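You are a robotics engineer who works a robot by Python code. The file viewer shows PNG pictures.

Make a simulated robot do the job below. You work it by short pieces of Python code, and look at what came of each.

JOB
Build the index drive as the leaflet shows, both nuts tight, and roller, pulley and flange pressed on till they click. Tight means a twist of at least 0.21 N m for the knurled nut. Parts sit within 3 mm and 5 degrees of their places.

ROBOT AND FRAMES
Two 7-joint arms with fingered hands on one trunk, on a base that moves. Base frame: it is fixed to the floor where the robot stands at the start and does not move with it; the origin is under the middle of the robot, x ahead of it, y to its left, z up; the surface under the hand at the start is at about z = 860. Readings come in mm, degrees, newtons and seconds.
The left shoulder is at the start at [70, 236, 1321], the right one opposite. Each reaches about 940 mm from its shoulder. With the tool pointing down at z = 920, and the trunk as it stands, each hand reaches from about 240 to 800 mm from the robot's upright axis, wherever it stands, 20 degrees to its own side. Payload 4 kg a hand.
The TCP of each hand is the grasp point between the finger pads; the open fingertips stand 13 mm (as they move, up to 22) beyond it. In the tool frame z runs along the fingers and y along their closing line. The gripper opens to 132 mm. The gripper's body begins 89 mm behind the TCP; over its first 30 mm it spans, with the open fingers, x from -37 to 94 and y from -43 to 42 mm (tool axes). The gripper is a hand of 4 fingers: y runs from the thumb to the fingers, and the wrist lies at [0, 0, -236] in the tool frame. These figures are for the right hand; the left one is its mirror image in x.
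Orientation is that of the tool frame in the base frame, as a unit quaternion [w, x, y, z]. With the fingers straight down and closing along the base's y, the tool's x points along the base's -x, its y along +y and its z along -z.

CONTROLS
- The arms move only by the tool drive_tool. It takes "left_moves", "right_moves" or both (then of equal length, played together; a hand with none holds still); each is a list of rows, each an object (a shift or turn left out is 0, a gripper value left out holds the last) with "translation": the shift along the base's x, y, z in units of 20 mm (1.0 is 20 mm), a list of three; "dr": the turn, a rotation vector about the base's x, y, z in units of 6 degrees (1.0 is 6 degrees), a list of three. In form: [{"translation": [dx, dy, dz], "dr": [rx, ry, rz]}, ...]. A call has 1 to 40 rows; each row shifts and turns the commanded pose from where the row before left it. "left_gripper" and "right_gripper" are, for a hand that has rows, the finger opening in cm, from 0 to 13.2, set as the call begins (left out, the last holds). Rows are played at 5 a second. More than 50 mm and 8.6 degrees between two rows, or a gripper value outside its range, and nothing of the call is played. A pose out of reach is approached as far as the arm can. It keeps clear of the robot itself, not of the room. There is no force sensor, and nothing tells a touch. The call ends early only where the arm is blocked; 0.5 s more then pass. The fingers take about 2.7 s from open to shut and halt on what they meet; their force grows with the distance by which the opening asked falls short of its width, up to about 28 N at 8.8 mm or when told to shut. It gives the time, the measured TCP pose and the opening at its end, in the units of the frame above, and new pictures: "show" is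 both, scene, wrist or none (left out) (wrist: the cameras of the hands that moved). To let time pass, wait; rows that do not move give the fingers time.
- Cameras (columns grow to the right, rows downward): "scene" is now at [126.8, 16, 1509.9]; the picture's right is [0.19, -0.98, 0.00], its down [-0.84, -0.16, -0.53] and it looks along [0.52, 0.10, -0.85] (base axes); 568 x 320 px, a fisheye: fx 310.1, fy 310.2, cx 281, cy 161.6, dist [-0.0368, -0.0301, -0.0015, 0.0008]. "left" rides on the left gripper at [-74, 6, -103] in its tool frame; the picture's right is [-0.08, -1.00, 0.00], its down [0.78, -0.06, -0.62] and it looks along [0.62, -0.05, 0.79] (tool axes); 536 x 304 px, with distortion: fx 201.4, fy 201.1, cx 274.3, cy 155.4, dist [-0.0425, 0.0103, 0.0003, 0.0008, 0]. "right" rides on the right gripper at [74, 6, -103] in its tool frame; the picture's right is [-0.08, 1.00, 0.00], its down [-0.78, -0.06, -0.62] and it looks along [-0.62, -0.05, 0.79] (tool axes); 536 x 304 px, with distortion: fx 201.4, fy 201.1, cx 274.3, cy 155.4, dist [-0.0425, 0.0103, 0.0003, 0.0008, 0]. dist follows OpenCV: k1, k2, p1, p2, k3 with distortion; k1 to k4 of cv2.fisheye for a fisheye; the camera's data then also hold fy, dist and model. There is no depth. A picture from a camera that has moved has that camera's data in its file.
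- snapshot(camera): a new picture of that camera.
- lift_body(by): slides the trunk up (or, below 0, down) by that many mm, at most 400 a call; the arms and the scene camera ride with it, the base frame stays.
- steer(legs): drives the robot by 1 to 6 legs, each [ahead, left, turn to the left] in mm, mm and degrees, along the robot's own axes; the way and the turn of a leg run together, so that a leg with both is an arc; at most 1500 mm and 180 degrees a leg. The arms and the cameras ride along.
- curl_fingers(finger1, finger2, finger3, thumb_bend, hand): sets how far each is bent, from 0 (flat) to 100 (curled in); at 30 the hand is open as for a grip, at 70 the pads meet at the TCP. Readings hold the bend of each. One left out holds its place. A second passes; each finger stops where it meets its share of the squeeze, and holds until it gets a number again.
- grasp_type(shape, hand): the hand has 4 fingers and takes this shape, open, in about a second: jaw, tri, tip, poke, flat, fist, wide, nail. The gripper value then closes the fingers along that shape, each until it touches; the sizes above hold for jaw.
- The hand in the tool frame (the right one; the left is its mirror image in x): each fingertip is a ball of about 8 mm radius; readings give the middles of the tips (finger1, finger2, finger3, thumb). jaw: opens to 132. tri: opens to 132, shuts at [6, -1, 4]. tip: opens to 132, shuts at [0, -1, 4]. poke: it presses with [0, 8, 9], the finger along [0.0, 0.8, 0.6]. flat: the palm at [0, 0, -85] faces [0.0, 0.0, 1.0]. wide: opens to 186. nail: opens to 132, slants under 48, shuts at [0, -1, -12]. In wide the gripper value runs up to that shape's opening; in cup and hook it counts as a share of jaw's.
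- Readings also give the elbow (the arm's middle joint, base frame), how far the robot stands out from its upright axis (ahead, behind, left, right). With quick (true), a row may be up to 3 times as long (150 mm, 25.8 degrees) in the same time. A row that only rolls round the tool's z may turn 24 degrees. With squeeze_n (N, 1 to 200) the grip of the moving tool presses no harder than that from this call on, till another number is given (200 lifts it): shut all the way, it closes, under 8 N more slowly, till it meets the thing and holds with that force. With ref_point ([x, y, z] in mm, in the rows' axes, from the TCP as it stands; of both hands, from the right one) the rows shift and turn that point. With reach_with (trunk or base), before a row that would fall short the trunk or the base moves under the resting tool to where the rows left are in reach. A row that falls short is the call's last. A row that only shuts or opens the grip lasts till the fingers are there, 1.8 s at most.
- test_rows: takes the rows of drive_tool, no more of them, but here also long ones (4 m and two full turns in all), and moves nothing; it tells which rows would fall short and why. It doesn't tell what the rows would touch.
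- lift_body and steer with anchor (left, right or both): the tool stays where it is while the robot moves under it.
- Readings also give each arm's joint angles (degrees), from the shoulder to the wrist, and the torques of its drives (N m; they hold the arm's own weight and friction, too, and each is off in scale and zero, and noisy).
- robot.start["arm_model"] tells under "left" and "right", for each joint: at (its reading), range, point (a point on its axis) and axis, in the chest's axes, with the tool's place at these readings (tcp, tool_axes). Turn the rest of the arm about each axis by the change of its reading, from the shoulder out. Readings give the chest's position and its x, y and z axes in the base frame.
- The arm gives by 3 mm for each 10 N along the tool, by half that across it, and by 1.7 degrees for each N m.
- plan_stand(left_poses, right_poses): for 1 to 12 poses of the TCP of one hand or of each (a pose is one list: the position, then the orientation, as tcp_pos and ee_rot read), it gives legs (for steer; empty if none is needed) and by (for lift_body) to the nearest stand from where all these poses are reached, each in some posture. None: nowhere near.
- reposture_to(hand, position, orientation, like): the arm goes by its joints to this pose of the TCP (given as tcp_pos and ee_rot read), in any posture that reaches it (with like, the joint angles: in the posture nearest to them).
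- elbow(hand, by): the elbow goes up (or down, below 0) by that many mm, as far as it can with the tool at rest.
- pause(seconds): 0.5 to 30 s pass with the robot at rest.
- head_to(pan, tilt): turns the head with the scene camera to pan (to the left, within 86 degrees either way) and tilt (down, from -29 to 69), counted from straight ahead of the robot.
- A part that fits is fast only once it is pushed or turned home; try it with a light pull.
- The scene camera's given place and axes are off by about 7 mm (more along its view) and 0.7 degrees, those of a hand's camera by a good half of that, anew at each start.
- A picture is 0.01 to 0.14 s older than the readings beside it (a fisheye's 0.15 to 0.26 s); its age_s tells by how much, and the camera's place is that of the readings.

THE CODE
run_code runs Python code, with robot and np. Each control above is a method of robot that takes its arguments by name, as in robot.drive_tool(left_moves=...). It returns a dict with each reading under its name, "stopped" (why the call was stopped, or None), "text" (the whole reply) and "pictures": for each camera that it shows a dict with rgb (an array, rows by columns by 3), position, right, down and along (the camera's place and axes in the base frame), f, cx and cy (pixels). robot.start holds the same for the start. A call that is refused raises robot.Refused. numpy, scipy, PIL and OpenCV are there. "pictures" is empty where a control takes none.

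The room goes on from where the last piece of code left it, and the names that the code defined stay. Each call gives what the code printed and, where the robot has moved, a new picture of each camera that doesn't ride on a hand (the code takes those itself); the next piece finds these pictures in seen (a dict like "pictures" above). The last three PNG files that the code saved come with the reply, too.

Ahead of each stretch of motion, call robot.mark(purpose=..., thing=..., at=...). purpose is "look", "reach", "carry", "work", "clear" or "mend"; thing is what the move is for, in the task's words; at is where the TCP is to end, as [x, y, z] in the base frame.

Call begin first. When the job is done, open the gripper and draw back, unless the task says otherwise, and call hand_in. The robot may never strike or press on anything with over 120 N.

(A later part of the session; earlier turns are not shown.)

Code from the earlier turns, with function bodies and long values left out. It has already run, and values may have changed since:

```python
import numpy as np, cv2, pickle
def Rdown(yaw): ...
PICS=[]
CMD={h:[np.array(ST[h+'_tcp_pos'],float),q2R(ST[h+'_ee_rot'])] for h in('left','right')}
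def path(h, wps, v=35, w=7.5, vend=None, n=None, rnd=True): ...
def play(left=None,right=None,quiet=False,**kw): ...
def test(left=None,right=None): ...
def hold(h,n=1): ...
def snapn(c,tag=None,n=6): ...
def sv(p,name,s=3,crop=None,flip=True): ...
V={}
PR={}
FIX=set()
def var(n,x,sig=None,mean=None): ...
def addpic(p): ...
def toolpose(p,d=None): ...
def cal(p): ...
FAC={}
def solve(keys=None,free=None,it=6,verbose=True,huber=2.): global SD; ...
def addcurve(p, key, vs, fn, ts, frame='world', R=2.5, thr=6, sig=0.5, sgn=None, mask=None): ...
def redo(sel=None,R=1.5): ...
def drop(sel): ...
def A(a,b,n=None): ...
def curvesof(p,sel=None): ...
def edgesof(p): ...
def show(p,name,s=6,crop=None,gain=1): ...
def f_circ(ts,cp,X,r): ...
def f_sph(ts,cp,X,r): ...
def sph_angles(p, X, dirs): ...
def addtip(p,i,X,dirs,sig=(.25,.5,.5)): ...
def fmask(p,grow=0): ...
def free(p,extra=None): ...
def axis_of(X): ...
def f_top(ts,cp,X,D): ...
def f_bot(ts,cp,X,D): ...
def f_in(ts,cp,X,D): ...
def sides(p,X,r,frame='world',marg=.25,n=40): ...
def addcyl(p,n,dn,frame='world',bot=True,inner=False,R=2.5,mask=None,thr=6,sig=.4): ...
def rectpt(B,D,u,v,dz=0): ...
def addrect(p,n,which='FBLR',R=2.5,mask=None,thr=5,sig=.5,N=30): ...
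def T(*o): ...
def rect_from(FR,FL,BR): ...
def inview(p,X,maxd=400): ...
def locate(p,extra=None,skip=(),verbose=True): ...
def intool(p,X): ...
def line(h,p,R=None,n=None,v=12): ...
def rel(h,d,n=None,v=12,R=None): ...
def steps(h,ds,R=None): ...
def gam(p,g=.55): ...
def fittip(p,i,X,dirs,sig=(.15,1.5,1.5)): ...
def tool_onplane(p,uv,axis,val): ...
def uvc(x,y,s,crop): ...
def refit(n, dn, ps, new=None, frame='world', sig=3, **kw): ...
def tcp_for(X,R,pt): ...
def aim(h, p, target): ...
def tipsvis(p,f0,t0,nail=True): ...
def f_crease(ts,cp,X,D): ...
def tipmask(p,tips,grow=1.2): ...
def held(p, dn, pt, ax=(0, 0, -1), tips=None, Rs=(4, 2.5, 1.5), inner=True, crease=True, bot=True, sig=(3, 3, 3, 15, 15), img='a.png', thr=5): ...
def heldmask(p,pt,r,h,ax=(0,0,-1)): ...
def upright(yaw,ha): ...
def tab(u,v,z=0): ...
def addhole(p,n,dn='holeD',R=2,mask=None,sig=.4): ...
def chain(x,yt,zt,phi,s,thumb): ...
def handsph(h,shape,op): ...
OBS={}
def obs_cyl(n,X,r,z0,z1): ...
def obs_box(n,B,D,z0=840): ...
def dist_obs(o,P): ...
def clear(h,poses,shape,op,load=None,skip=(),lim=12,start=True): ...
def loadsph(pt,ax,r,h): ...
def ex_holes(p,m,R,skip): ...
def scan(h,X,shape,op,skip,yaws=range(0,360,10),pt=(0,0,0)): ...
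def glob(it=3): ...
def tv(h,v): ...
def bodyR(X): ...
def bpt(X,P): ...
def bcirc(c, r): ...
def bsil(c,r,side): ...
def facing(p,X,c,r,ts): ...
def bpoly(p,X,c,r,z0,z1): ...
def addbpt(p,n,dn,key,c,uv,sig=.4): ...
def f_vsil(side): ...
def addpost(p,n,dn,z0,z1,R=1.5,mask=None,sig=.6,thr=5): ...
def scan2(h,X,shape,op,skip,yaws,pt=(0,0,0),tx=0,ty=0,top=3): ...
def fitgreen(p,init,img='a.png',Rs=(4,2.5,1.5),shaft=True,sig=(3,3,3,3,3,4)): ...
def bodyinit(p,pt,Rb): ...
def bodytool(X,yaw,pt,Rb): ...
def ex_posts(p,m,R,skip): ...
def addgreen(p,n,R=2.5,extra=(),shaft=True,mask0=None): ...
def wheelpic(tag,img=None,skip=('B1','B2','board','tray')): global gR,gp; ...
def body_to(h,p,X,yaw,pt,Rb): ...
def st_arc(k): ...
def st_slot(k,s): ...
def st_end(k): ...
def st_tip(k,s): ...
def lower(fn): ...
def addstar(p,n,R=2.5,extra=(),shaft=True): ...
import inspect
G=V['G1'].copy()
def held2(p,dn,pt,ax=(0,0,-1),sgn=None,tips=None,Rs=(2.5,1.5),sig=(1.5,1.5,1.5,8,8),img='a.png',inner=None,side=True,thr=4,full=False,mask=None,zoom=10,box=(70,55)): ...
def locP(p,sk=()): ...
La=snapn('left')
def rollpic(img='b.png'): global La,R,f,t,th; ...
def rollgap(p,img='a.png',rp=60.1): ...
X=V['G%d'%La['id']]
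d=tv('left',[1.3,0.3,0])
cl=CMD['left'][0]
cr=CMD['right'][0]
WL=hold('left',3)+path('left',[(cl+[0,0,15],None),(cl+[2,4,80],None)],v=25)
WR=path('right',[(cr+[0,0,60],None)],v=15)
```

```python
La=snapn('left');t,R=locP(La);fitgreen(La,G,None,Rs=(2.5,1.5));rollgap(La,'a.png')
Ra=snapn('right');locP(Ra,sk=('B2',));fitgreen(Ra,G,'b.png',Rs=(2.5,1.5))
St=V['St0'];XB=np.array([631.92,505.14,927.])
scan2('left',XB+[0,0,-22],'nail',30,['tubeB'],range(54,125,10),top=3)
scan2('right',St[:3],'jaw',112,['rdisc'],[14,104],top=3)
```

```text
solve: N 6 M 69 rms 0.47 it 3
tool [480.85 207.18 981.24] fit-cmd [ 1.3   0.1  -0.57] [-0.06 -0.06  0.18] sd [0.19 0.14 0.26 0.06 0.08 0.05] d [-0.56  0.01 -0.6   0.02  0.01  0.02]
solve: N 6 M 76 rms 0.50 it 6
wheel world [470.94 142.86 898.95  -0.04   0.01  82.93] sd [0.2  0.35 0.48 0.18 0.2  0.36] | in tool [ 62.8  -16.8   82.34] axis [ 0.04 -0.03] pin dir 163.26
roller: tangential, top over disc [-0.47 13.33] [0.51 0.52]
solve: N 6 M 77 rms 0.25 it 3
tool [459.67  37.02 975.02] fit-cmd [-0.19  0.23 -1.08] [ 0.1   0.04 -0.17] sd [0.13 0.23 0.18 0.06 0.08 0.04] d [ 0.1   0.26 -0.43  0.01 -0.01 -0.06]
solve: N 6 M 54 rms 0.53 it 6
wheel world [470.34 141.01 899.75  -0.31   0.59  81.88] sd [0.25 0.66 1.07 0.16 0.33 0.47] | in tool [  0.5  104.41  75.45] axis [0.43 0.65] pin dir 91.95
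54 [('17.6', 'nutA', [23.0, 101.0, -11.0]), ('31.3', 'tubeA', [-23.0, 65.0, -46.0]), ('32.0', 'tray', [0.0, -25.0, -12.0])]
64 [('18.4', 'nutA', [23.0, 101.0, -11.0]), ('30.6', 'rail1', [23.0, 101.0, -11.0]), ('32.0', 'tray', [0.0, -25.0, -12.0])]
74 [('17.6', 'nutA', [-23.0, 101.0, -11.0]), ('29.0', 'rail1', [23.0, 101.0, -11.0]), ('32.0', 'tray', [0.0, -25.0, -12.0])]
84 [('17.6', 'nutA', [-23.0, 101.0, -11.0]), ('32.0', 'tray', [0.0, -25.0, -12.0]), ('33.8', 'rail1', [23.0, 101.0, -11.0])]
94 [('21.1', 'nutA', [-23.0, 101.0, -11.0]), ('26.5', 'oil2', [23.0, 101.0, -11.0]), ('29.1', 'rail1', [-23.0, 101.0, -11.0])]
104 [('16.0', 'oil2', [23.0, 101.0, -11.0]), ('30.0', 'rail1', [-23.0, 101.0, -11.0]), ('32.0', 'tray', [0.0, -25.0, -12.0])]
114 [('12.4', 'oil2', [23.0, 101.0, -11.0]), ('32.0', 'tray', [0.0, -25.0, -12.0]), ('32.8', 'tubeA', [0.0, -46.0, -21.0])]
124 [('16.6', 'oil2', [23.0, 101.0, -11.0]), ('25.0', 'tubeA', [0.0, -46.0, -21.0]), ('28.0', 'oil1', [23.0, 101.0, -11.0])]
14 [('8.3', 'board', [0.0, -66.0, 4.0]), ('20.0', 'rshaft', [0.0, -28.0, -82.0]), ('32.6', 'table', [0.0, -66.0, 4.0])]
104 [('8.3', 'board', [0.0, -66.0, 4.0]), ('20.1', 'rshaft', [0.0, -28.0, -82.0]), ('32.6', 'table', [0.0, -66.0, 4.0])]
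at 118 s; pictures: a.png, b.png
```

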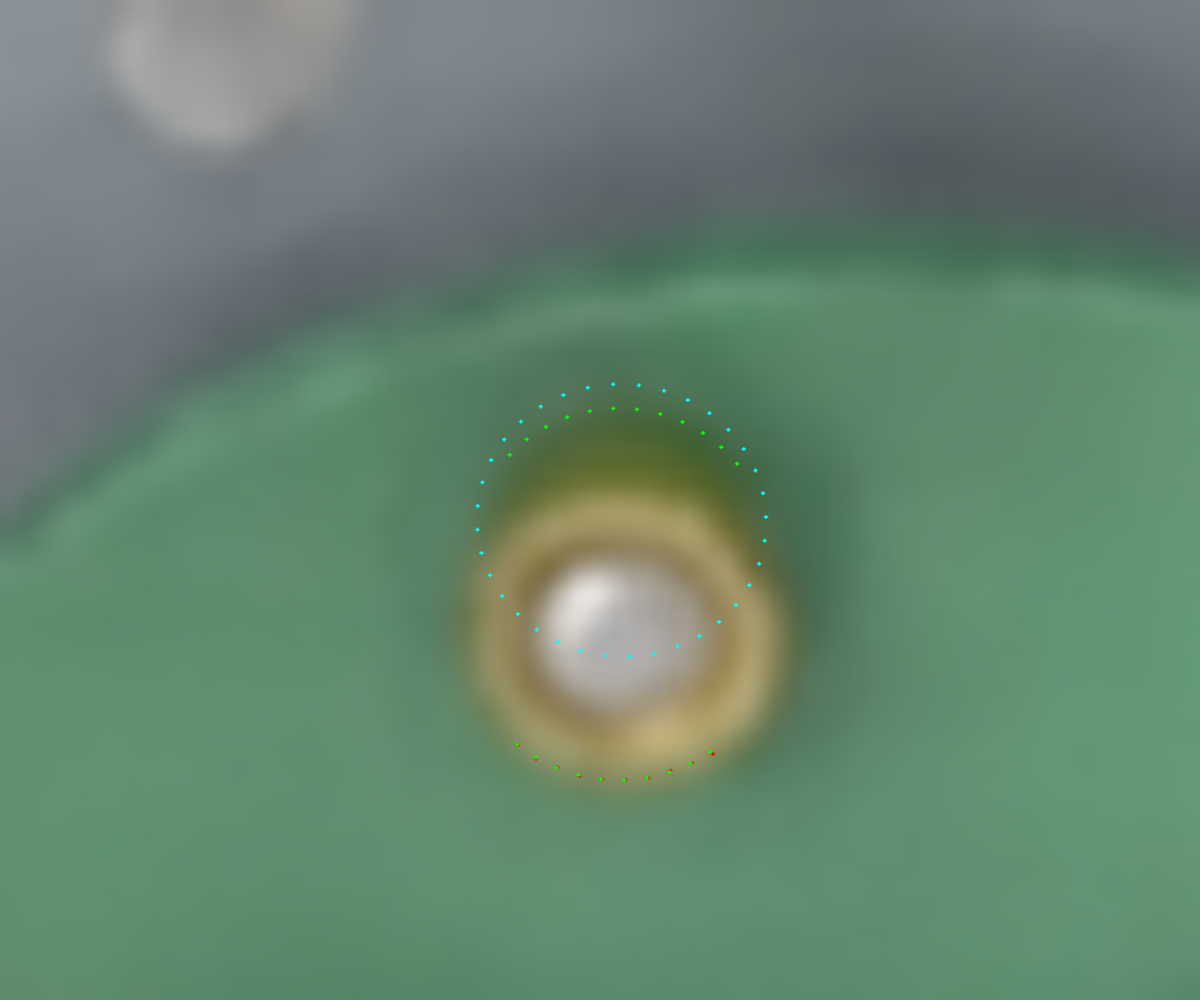

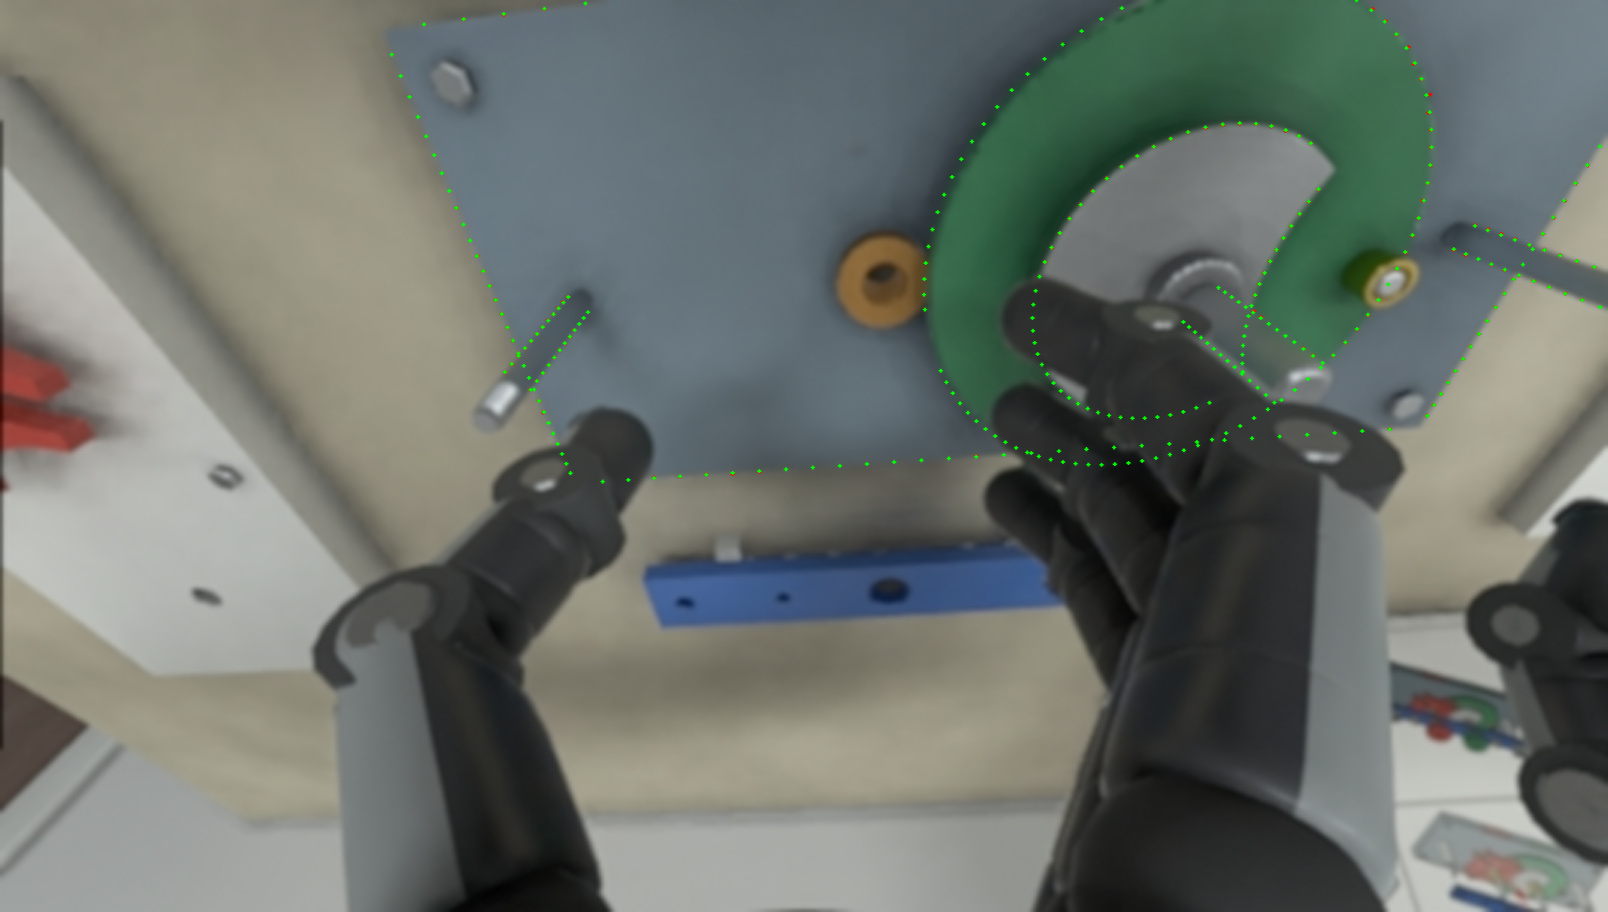

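```python
sv(gam(Ra,.6),'c.png',16,(435,70,490,115))
RtB=Rdown(80);Rst=Rdown(14)
WL=path('left',[([560,360,985],Rdown(73)),([625,492,975],RtB),([XB[0]-1.3,XB[1],940],RtB)],v=35)
WR=path('right',[([450,-30,1000],None),([420,-265,1000],Rst),([St[0],St[1],985],Rst),([St[0],St[1],935],Rst)],v=35,n=len(WL)+2)
clear('left',WL,'nail',30);clear('right',WR,'jaw',112)
if test(WL,WR):
    robot.mark(purpose='reach',thing='red star (right hand), spacer tube (left hand)',at=[St[0],St[1],905])
    play(left=WL,right=WR,right_gripper=11.2)
    La=snapn('left');Ra=snapn('right');sv(gam(La,.7),'a.png',3);sv(gam(Ra,.7),'b.png',3)
```

```text
clearance all > 12
clearance {'studR': (np.float64(11.0), 0.3, [0.0, -66.0, 4.0])}
every row is in reach
left t 121.1 meas [632.5 504.  938.9] d [ 1.88 -1.14 -1.1 ] dR [-0.16  0.01 -0.14] yaw 79.9 grip 30.3 q [ 115.   60. -129.   89.  -73.   13.  -68.] tq [13.8, -9.0, 10.95, -2.84, -0.16, 0.0, 0.13]
right t 121.1 meas [ 414.3 -287.3  934.8] d [-1.89 -0.21 -0.2 ] dR [-0.01  0.11 -0.11] yaw 13.9 grip 111.4 q [ 121.   69. -130.  128.  -76.    2.   36.] tq [11.16, -5.57, 7.05, -1.59, 0.25, -0.3, 0.1]
at 121 s; pictures: scene, c.png, a.png, b.png
```

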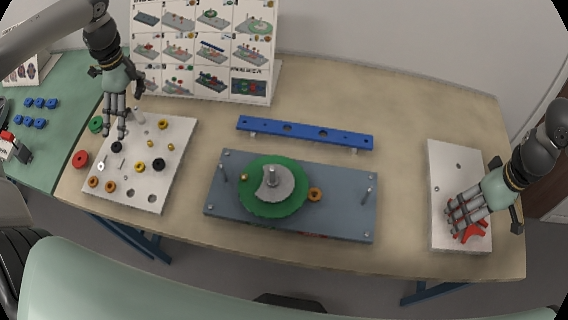

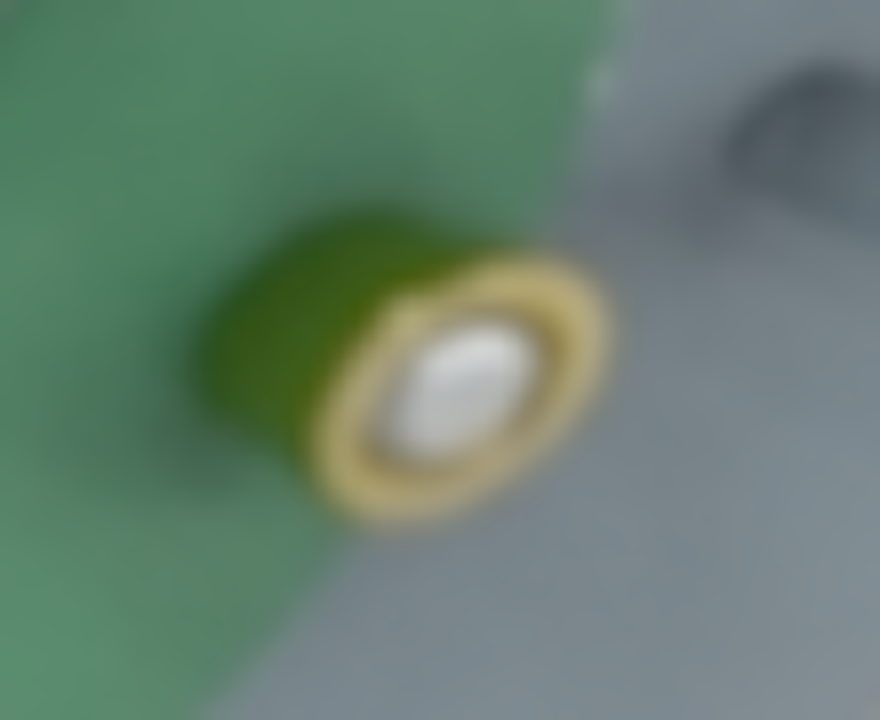

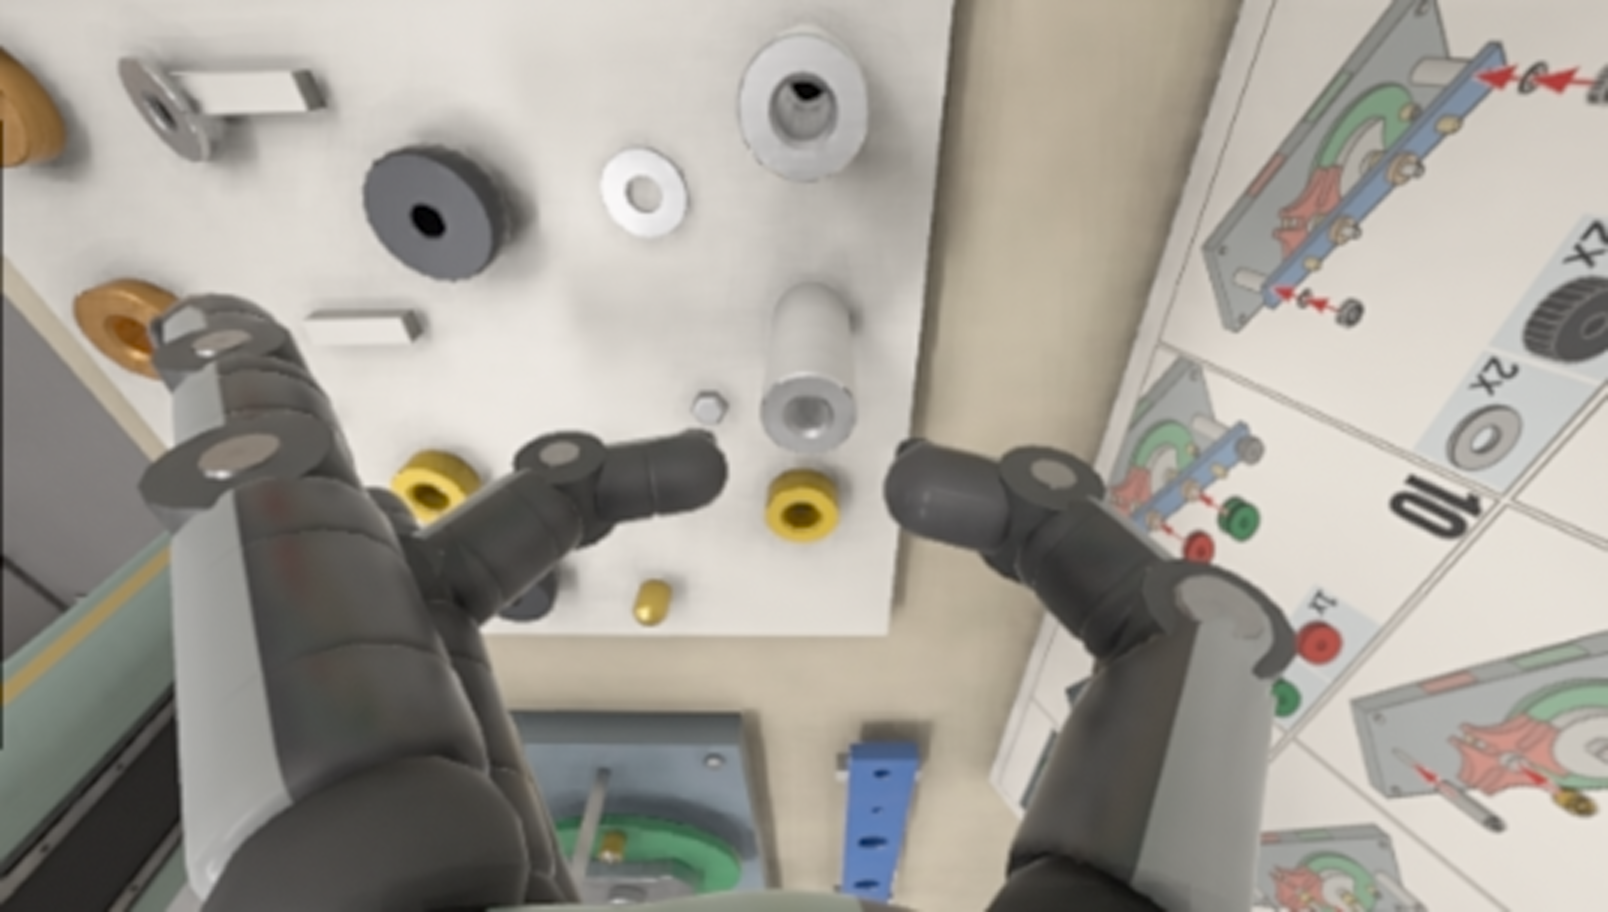

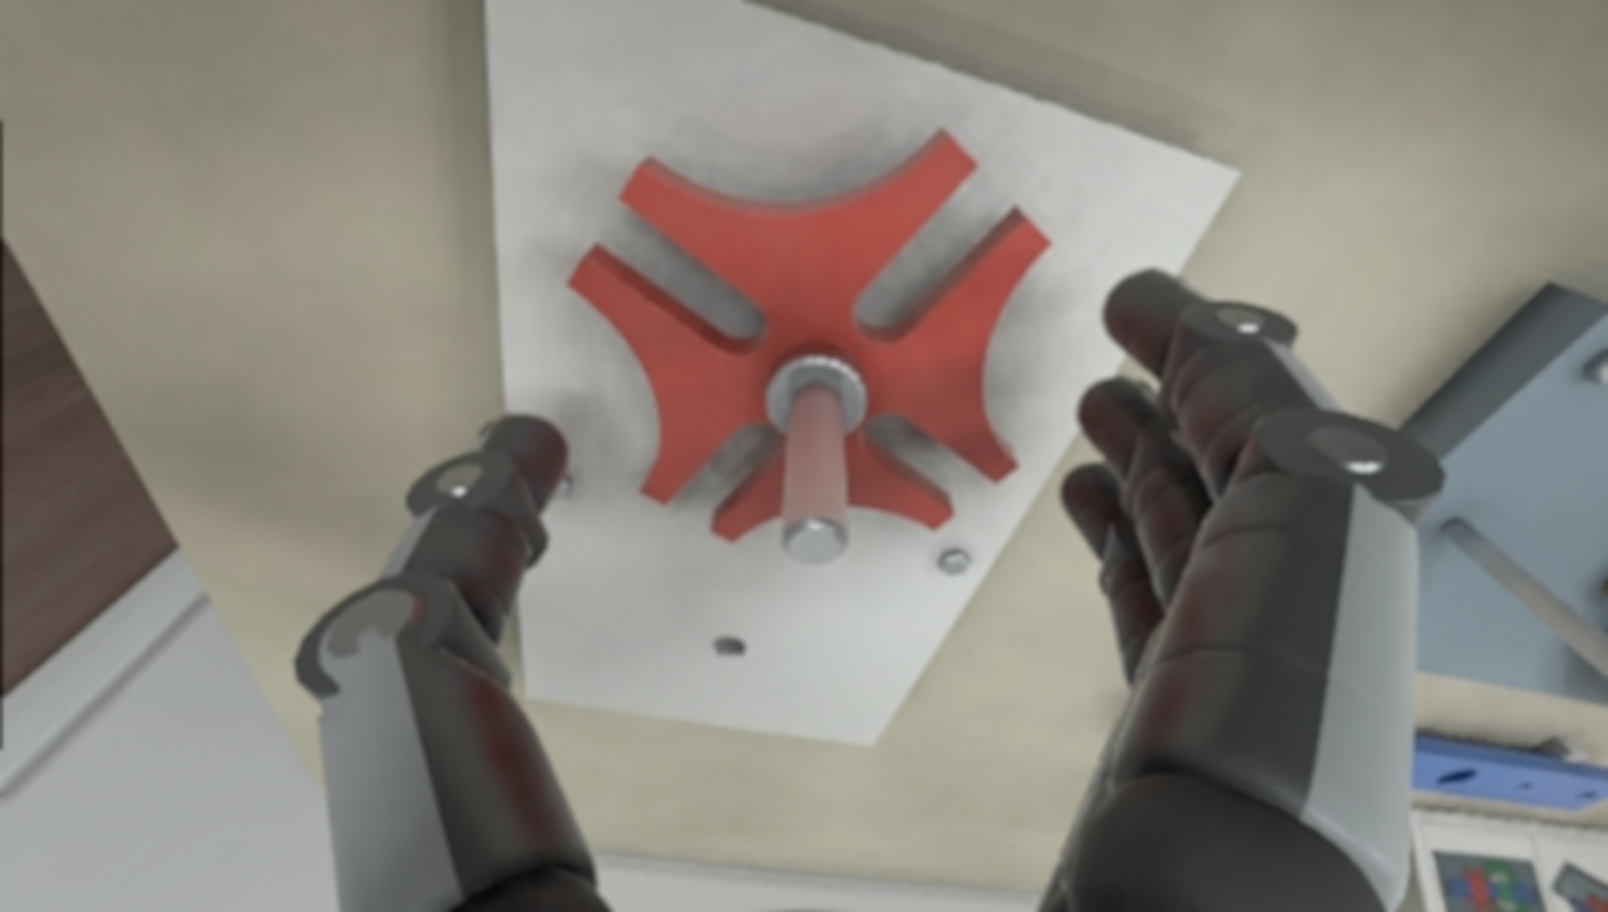

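```python
def fitstar(p,init,img='a.png',Rs=(3,2,1.5),sig=(3,3,3,3,3,4),keepit=False,extra=()):
    n='S%d'%p['id'];var(n,init,sig)
    for R in Rs:
        addstar(p,n,R,extra=extra);solve([k for k in FAC if n in FAC[k][0]],free={n},verbose=R==Rs[-1])
    X=V[n].copy();t,Rt=toolpose(p);Rb=Rt.T@bodyR(X)
    print('star world',X,'sd',SD[n],'| in tool',Rt.T@(X[:3]-t),'axis',np.degrees(Rb[:2,2]),'arc dir',np.degrees(np.arctan2(Rb[1,0],Rb[0,0])).round(2))
    if img: show(gam(p,.8),img,3)
    if not keepit: drop(lambda k:k[0]==p['id'] and ':'+n+':' in k[1])
    return Rt.T@(X[:3]-t),Rb
addpic(Ra);locate(Ra,skip=('B1','B2','tray'),extra=[bpoly(Ra,St,[0,0],62,-10,0),bpoly(Ra,St,[0,0],7,0,55)])
sp,sR=fitstar(Ra,St,'a.png',keepit=True);nS='S%d'%Ra['id']
solve([k for k in FAC if 'StD' in FAC[k][0]],free={nS,'St0','StD'});print(V['StD'],SD['StD'],V[nS],V['St0'])
addpic(La);locate(La)
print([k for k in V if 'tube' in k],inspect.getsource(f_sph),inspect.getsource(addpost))
```

```text
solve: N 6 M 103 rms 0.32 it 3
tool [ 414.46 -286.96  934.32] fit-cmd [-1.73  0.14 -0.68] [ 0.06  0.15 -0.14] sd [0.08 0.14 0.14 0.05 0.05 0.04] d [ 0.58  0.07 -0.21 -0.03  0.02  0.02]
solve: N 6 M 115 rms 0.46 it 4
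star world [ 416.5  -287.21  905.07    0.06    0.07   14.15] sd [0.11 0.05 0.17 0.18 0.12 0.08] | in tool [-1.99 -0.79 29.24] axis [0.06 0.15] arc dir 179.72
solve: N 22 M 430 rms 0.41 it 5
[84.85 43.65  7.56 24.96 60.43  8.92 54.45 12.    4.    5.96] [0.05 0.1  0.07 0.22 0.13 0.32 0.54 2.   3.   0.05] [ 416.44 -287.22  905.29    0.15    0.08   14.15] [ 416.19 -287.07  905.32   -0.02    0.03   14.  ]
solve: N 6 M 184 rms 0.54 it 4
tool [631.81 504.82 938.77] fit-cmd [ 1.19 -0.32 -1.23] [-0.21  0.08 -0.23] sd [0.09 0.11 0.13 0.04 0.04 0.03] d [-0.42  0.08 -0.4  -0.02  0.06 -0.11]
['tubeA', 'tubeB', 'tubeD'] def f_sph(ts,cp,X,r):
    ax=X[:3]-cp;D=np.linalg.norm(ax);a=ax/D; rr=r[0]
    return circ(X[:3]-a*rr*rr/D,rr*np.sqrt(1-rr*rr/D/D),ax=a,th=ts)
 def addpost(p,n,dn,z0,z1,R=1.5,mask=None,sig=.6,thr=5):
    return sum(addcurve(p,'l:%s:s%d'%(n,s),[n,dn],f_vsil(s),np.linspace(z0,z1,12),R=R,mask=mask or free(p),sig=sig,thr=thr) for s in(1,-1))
at 121 s; pictures: a.png
```

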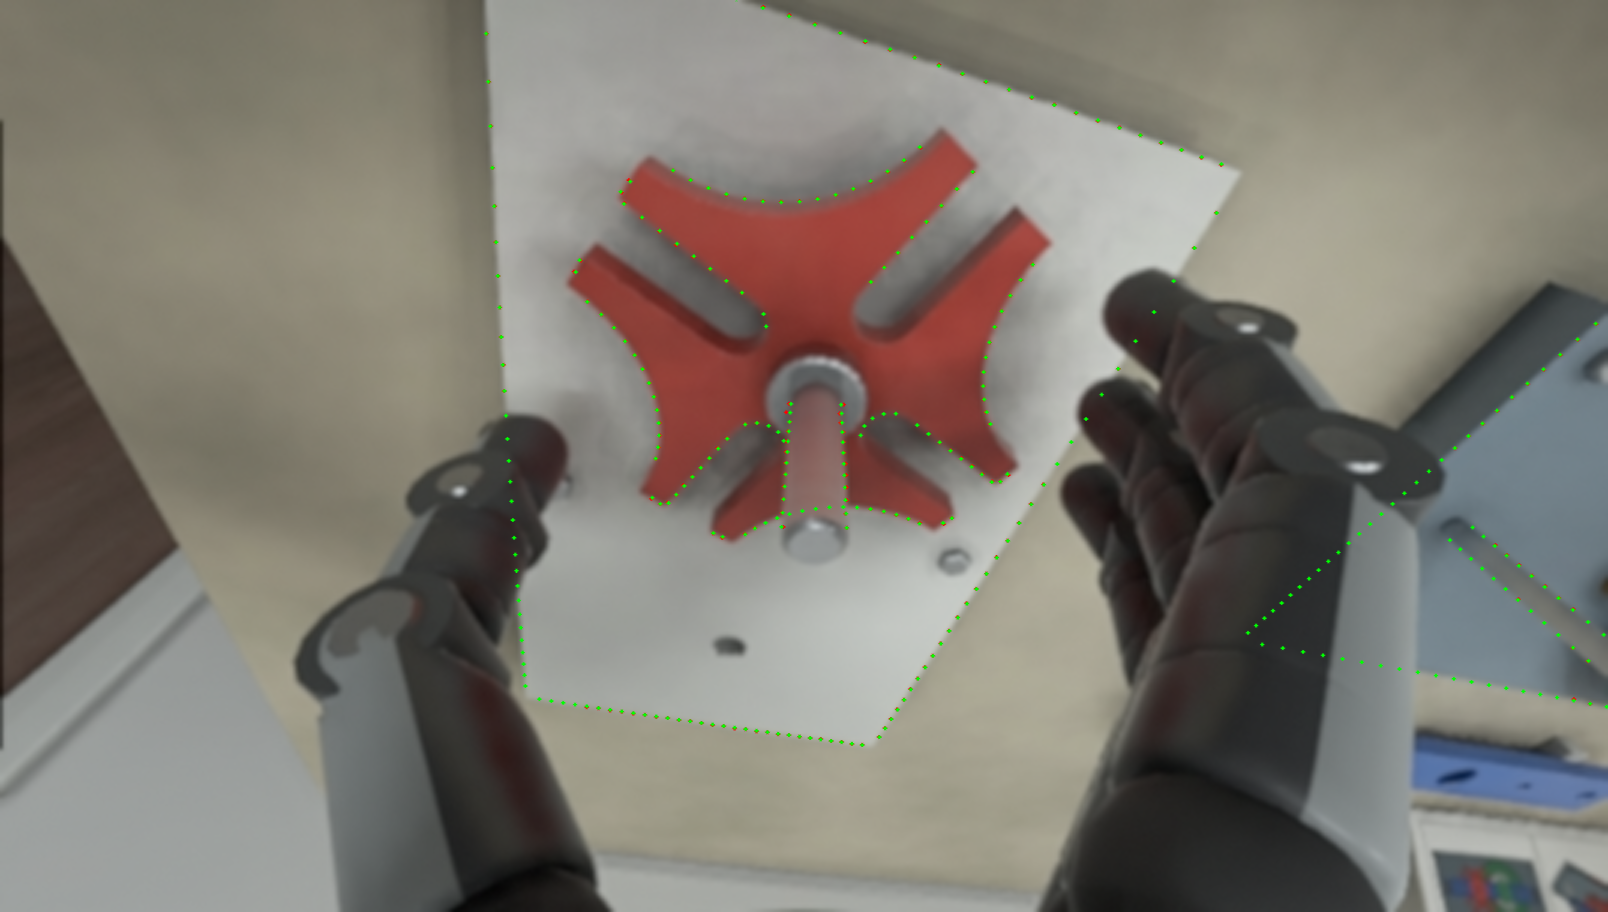

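```python
cands=[p for p in PICS if p['cam']=='left' and 'cmd' in p and np.linalg.norm(p['tcp'][:2]-[572,496])<15]
print([(p['id'],p['tcp']) for p in cands])
print(V['tubeA'],V['tubeB'],PR.get('tubeA'),PR.get('tubeD'),'tubeD' in FIX)
def tsil(s):
    def fn(ts,cp,X,D):
        a=axis_of(X);C=X[:3]-np.outer(ts,a);v=cp-C;vh=v-np.outer(v@a,a);d=np.linalg.norm(vh,axis=1,keepdims=True);u=vh/d;w=np.cross(a,u);c=D[0]/d
        return C+D[0]*(u*c+s*w*np.sqrt(1-c*c))
    return fn
def addtube(p,n,R=2,mask=None,bot=True,side=True,thr=4,dn='tubeD'):
    m=mask or free(p);b,fr=sides(p,V[n],V[dn][0])
    addcurve(p,'c:'+n+':top',[n,dn],f_top,A(0,360,36),R=R,mask=m,thr=thr)
    addcurve(p,'c:'+n+':in',[n,dn],f_in,A(0,360,20),R=min(R,1.5),mask=m,thr=thr,sig=.8)
    if bot and len(fr)>2: addcurve(p,'c:'+n+':bot',[n,dn],f_bot,fr,R=R,mask=m,thr=thr-1,sig=.8)
    if side:
        for s in(1,-1): addcurve(p,'l:'+n+':s%d'%s,[n,dn],tsil(s),np.linspace(3,V[dn][1]-3,12),R=R,mask=m,thr=thr-1,sig=.7)
var('tubeB',[631.9,505.1,927],3);var('tubeA',[638.2,565,927],3);var('tubeD',[10,52,5.2],[.5,2,.7]);FIX.discard('tubeD')
ps=[La,cands[-1],cands[-3]]
for R in(3,2,1.5):
    for p in ps: addtube(p,'tubeB',R)
    addtube(La,'tubeA',R,side=False,bot=False)
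    solve([k for k in FAC if 'tubeD' in FAC[k][0]],free={'tubeA','tubeB','tubeD'})
print(V['tubeA'],V['tubeB'],V['tubeD'],SD)
show(gam(La,.8),'a.png',6,(210,0,330,170));show(gam(cands[-1],.8),'b.png',6,(320,70,450,200))
```

```text
[(47, array([572.8, 497.8, 893.8])), (57, array([571.8, 496. , 873.8])), (58, array([571.8, 496. , 873.8])), (61, array([570.1, 495.2, 872.8])), (62, array([569.3, 495.9, 873.8])), (63, array([572.6, 494.3, 886.5]))]
[638.14 565.08 925.54] [631.92 505.22 927.13] None (array([10. , 52. ,  4.8]), array([2., 5., 2.])) False
solve: N 9 M 279 rms 0.95 it 6
solve: N 9 M 296 rms 0.72 it 6
solve: N 9 M 301 rms 0.68 it 5
[638.4  563.9  924.08] [632.19 504.95 927.26] [10.99 52.28  5.77] {'tubeA': array([0.06, 0.08, 0.53]), 'tubeB': array([0.05, 0.09, 0.08]), 'tubeD': array([0.03, 0.23, 0.05])}
at 121 s; pictures: a.png, b.png
```

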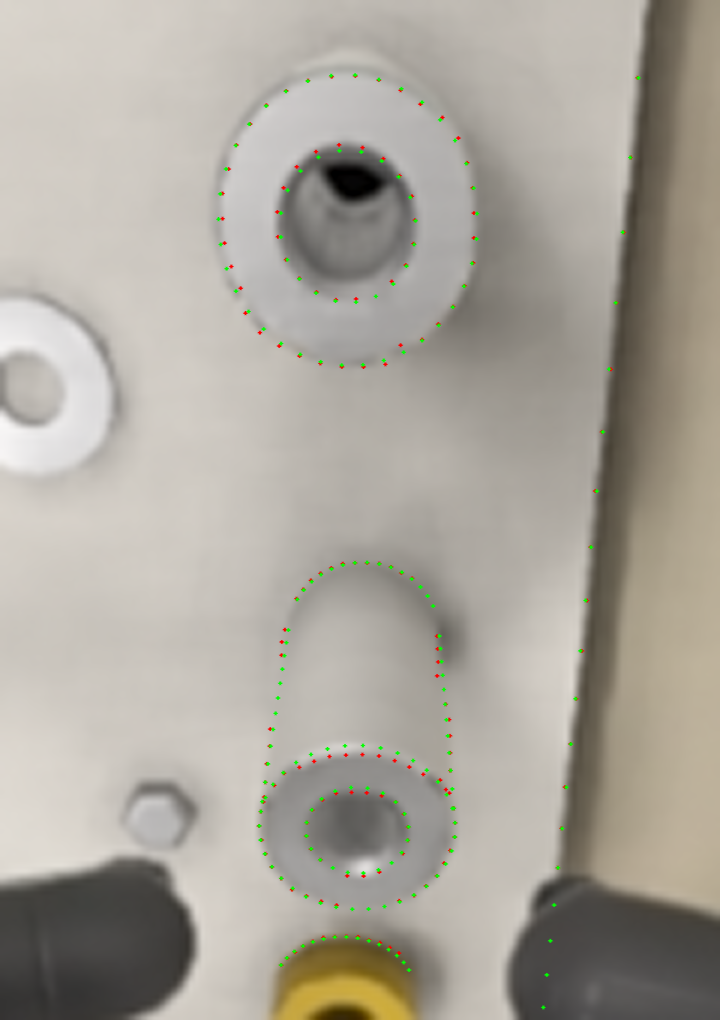

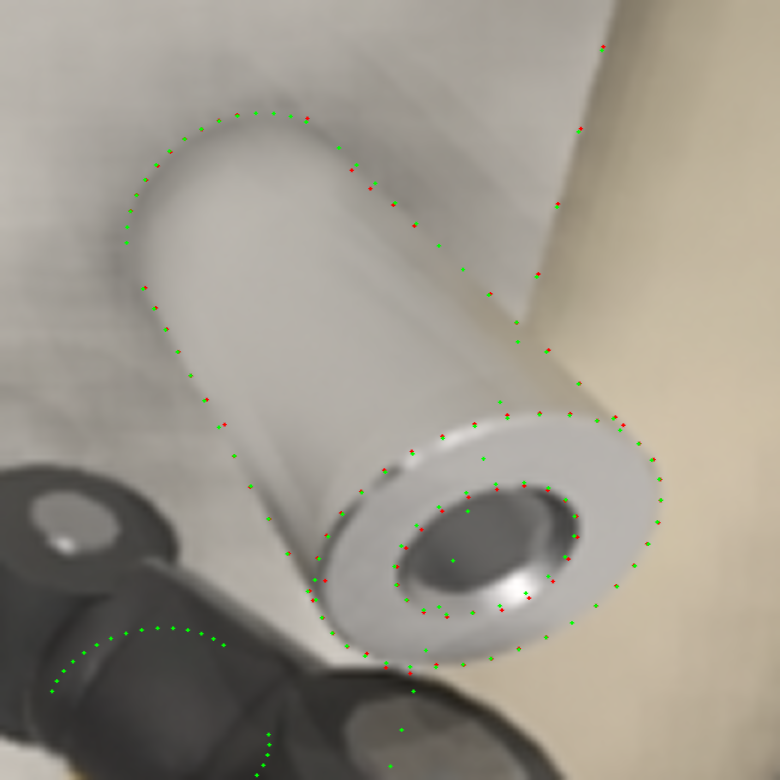

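```python
drop(lambda k:':tubeA:' in k[1] or ':tubeB:' in k[1]);FIX.add('tubeD')
St=V[nS].copy();drop(lambda k:':'+nS+':' in k[1])
Rst=Rdown(14.2)
tR=aim('right',Ra,tcp_for([St[0],St[1],905.0],Rst,[0,-4.0,0]))
tL=aim('left',La,tcp_for([V['tubeB'][0],V['tubeB'][1],907.8],RtB,[0,0.3,0]))
tL[2]-=0.8
play(left=line('left',tL,n=5),right=line('right',tR,Rst,n=5))
La=snapn('left');Ra=snapn('right');addpic(La);locate(La);print('tube in tool',intool(La,V['tubeB']),La['tips'])
addpic(Ra);locate(Ra,skip=('B1','B2','tray'),extra=[bpoly(Ra,St,[0,0],62,-10,0),bpoly(Ra,St,[0,0],7,0,55)])
sp,sR=fitstar(Ra,St,'b.png');print(Ra['tips']);sv(gam(La,.7),'a.png',3)
```

```text
left t 122.5 meas [631.5 503.5 907.7] d [ 0.21 -1.72 -0.53] dR [-0.24  0.1  -0.14] yaw 79.9 grip 30.3 q [ 111.   60. -129.   88.  -70.   11.  -68.] tq [14.96, -7.06, 10.83, -2.43, -0.11, -0.09, 0.14]
right t 122.5 meas [ 416.  -282.2  904.2] d [-1.19  1.28 -1.48] dR [-0.01  0.11 -0.31] yaw 13.9 grip 111.4 q [ 116.   68. -130.  127.  -71.   -1.   36.] tq [11.74, -4.65, 6.75, -1.19, 0.21, -0.38, 0.05]
solve: N 6 M 145 rms 0.48 it 4
tool [632.64 504.27 907.54] fit-cmd [ 1.35 -0.95 -0.69] [-0.2   0.1  -0.18] sd [0.07 0.09 0.1  0.04 0.04 0.04] d [ 0.47  0.7  -0.13  0.05  0.03 -0.03]
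tube in tool [ -0.51   0.58 -19.72] [[-22.9 101.2 -11.3]
 [ -0.6  23.  -11. ]
 [ 22.8  95.9  -5.7]
 [  0.  -24.4 -12.9]]
solve: N 6 M 88 rms 0.31 it 2
tool [ 416.12 -282.87  904.44] fit-cmd [-1.07  0.6  -1.24] [ 0.02  0.2  -0.34] sd [0.06 0.13 0.12 0.06 0.05 0.04] d [ 0.41 -0.11  0.23 -0.04  0.05  0.02]
solve: N 6 M 111 rms 0.44 it 3
star world [ 416.32 -287.08  905.47    0.14    0.22   14.07] sd [0.09 0.04 0.12 0.12 0.09 0.07] | in tool [ 0.82 -4.13 -1.02] axis [0.   0.25] arc dir 179.78
[[ 23.7  64.2   4.9]
 [ -0.7  62.6   5.6]
 [-22.3  62.4   6.5]
 [  0.4 -65.2   3.8]]
at 122 s; pictures: scene, b.png, a.png
```

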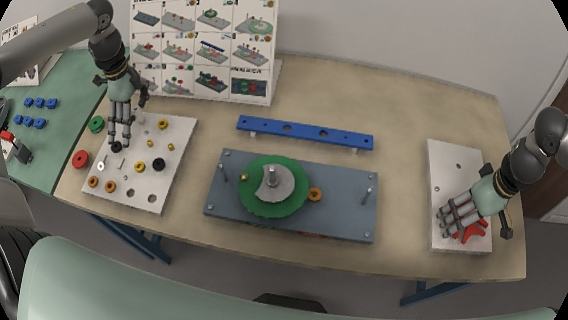

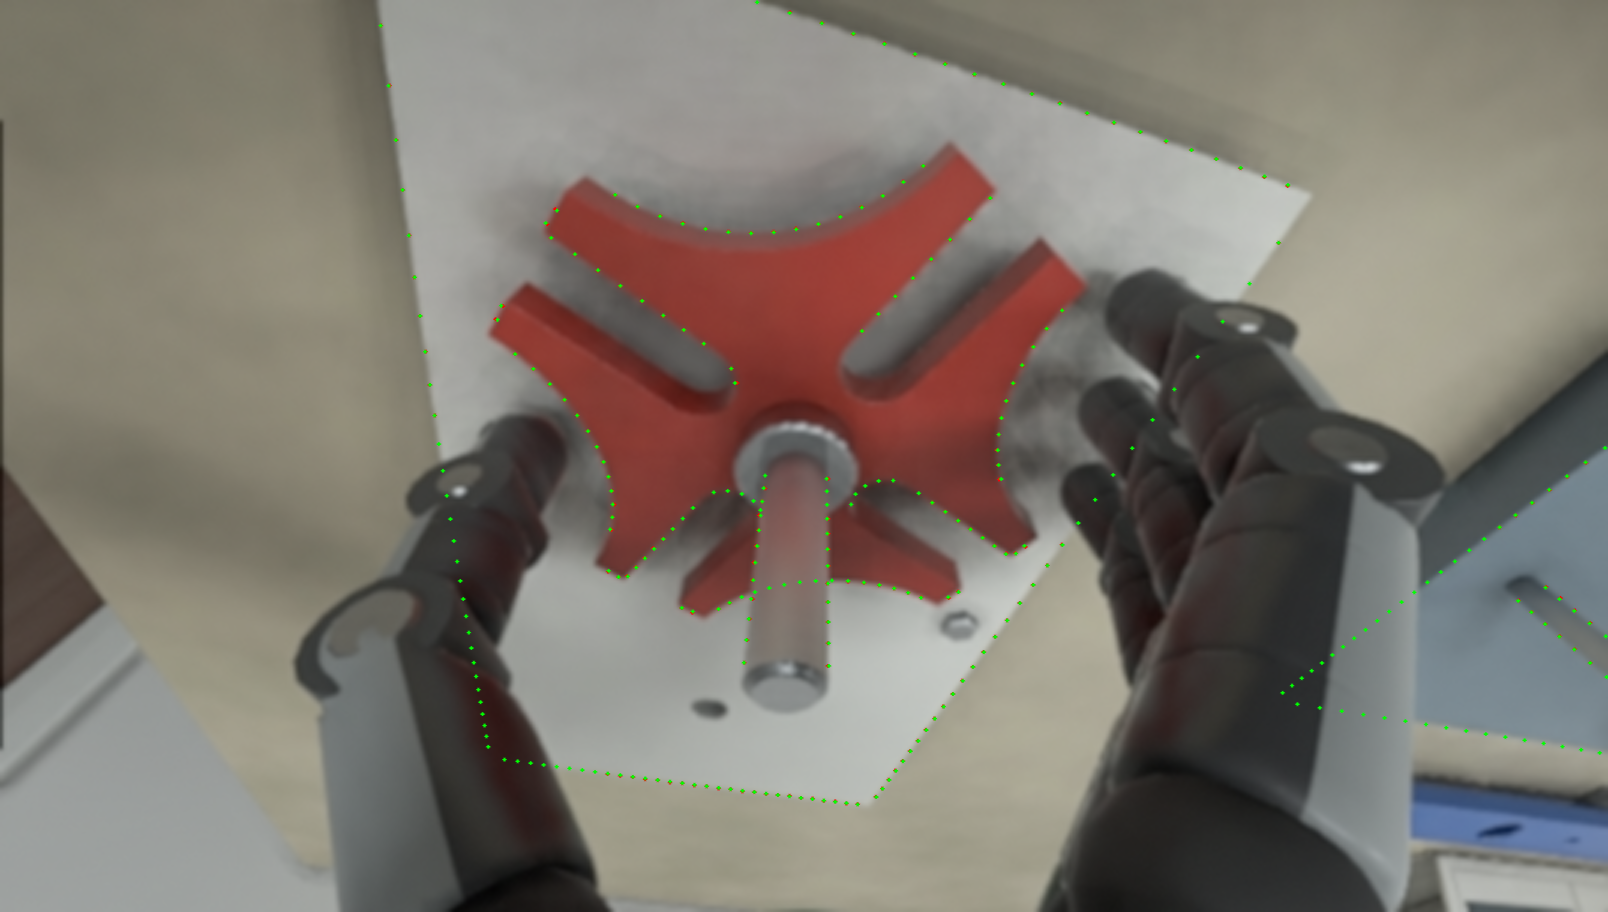

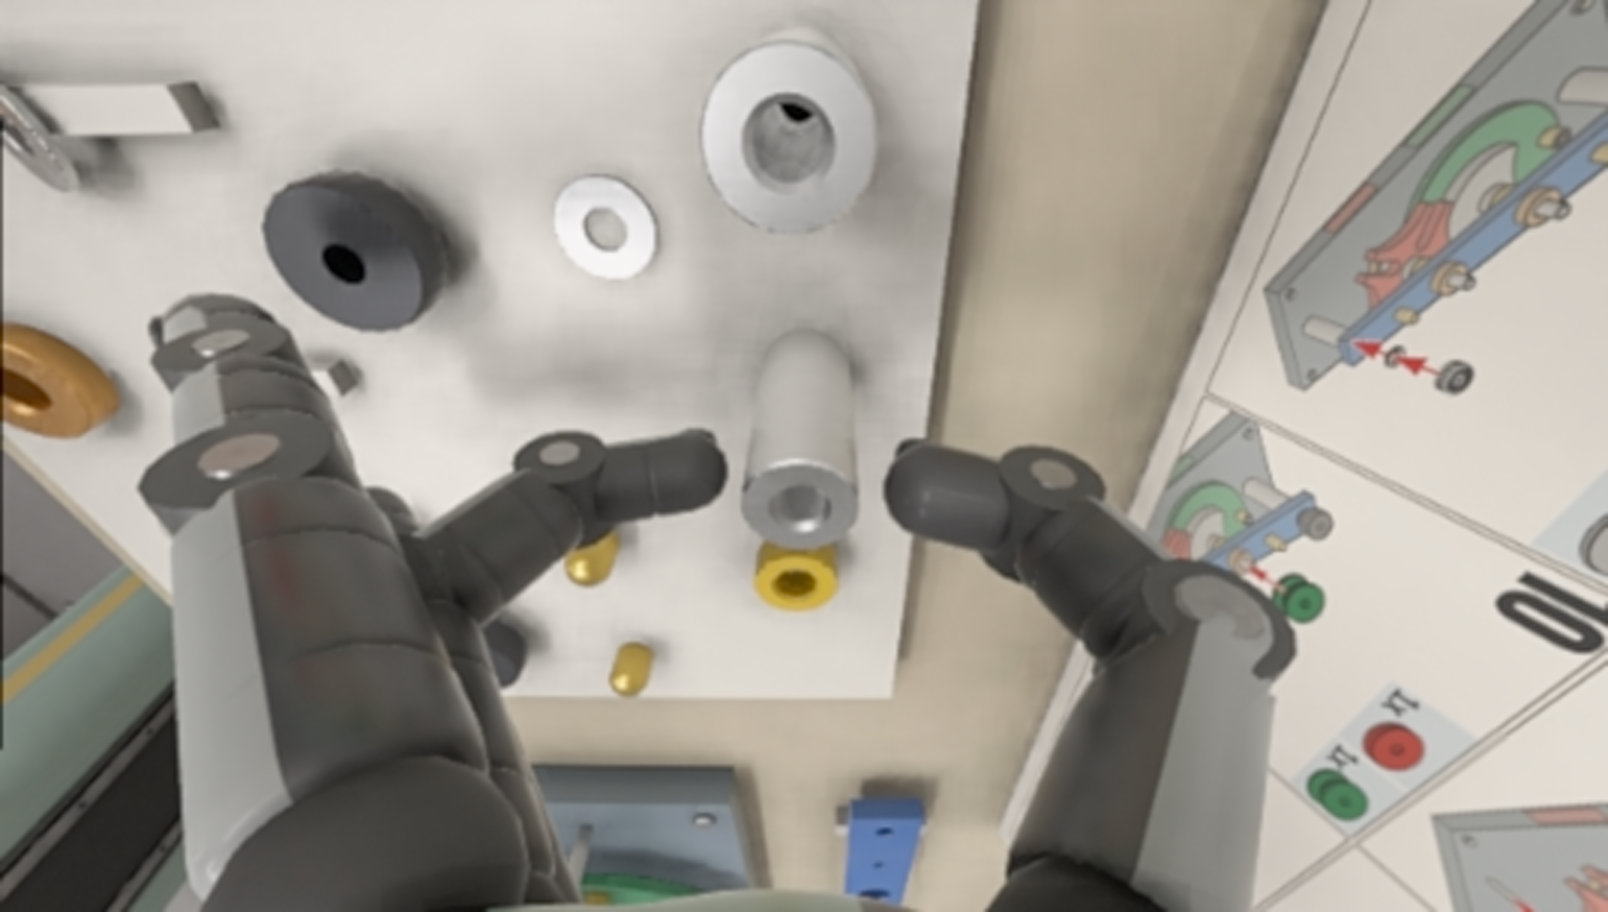

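```python
dR=tv('right',[0.7,0,-0.6]);dL=tv('left',[-0.5,0.3,0])
play(left=steps('left',[dL]+[0]*9),right=steps('right',[dR]+[0]*9),left_gripper=0,right_gripper=0,squeeze_n=14)
La=snapn('left');Ra=snapn('right');addpic(La);locate(La);print('tube in tool',intool(La,V['tubeB']),La['tips'])
addpic(Ra);locate(Ra,skip=('B1','B2','tray'),extra=[bpoly(Ra,St,[0,0],62,-10,0),bpoly(Ra,St,[0,0],7,0,55)])
sp,sR=fitstar(Ra,St,'b.png');print(Ra['tips']);sv(gam(La,.7),'a.png',3)
```

```text
left t 125.8 meas [631.3 503.8 907.6] d [ 0.22 -1.96 -0.63] dR [-0.07  0.09 -0.14] yaw 79.9 grip 16.6 q [ 111.   60. -129.   88.  -70.   11.  -68.] tq [14.97, -7.4, 11.49, -3.16, 0.15, -0.17, 0.13]
right t 125.8 meas [ 416.  -284.1  905.4] d [-0.51 -0.45 -0.88] dR [ 0.    0.   -0.31] yaw 13.9 grip 80.3 q [ 117.   68. -130.  127.  -72.   -1.   36.] tq [11.18, -5.57, 7.3, -1.36, 0.21, -0.28, 0.06]
solve: N 6 M 135 rms 0.45 it 3
tool [632.33 504.45 907.57] fit-cmd [ 1.25 -1.32 -0.66] [-0.16  0.11 -0.22] sd [0.07 0.1  0.1  0.04 0.04 0.03] d [ 0.36  0.49  0.06  0.    0.04 -0.06]
tube in tool [ -0.41   0.25 -19.69] [[-23.2  76.3   3.6]
 [  0.6  14.6 -11.2]
 [ 22.9  78.8   3.8]
 [ -0.7 -18.4 -12.8]]
solve: N 6 M 95 rms 0.35 it 3
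tool [ 415.21 -283.75  905.59] fit-cmd [-1.3 -0.1 -0.7] [ 0.09  0.13 -0.34] sd [0.06 0.12 0.12 0.05 0.04 0.03] d [-0.36  0.08 -0.43 -0.04  0.05  0.06]
solve: N 6 M 94 rms 0.42 it 4
star world [ 416.41 -287.74  905.45    0.09    0.12   14.31] sd [0.12 0.05 0.17 0.14 0.11 0.08] | in tool [-0.21 -4.16  0.13] axis [-0.01  0.21] arc dir 179.55
[[ 22.4  50.8   5.4]
 [  0.4  42.8   5.1]
 [-22.7  50.7   5.1]
 [  0.  -52.8   3.3]]
at 126 s; pictures: scene, b.png, a.png
```

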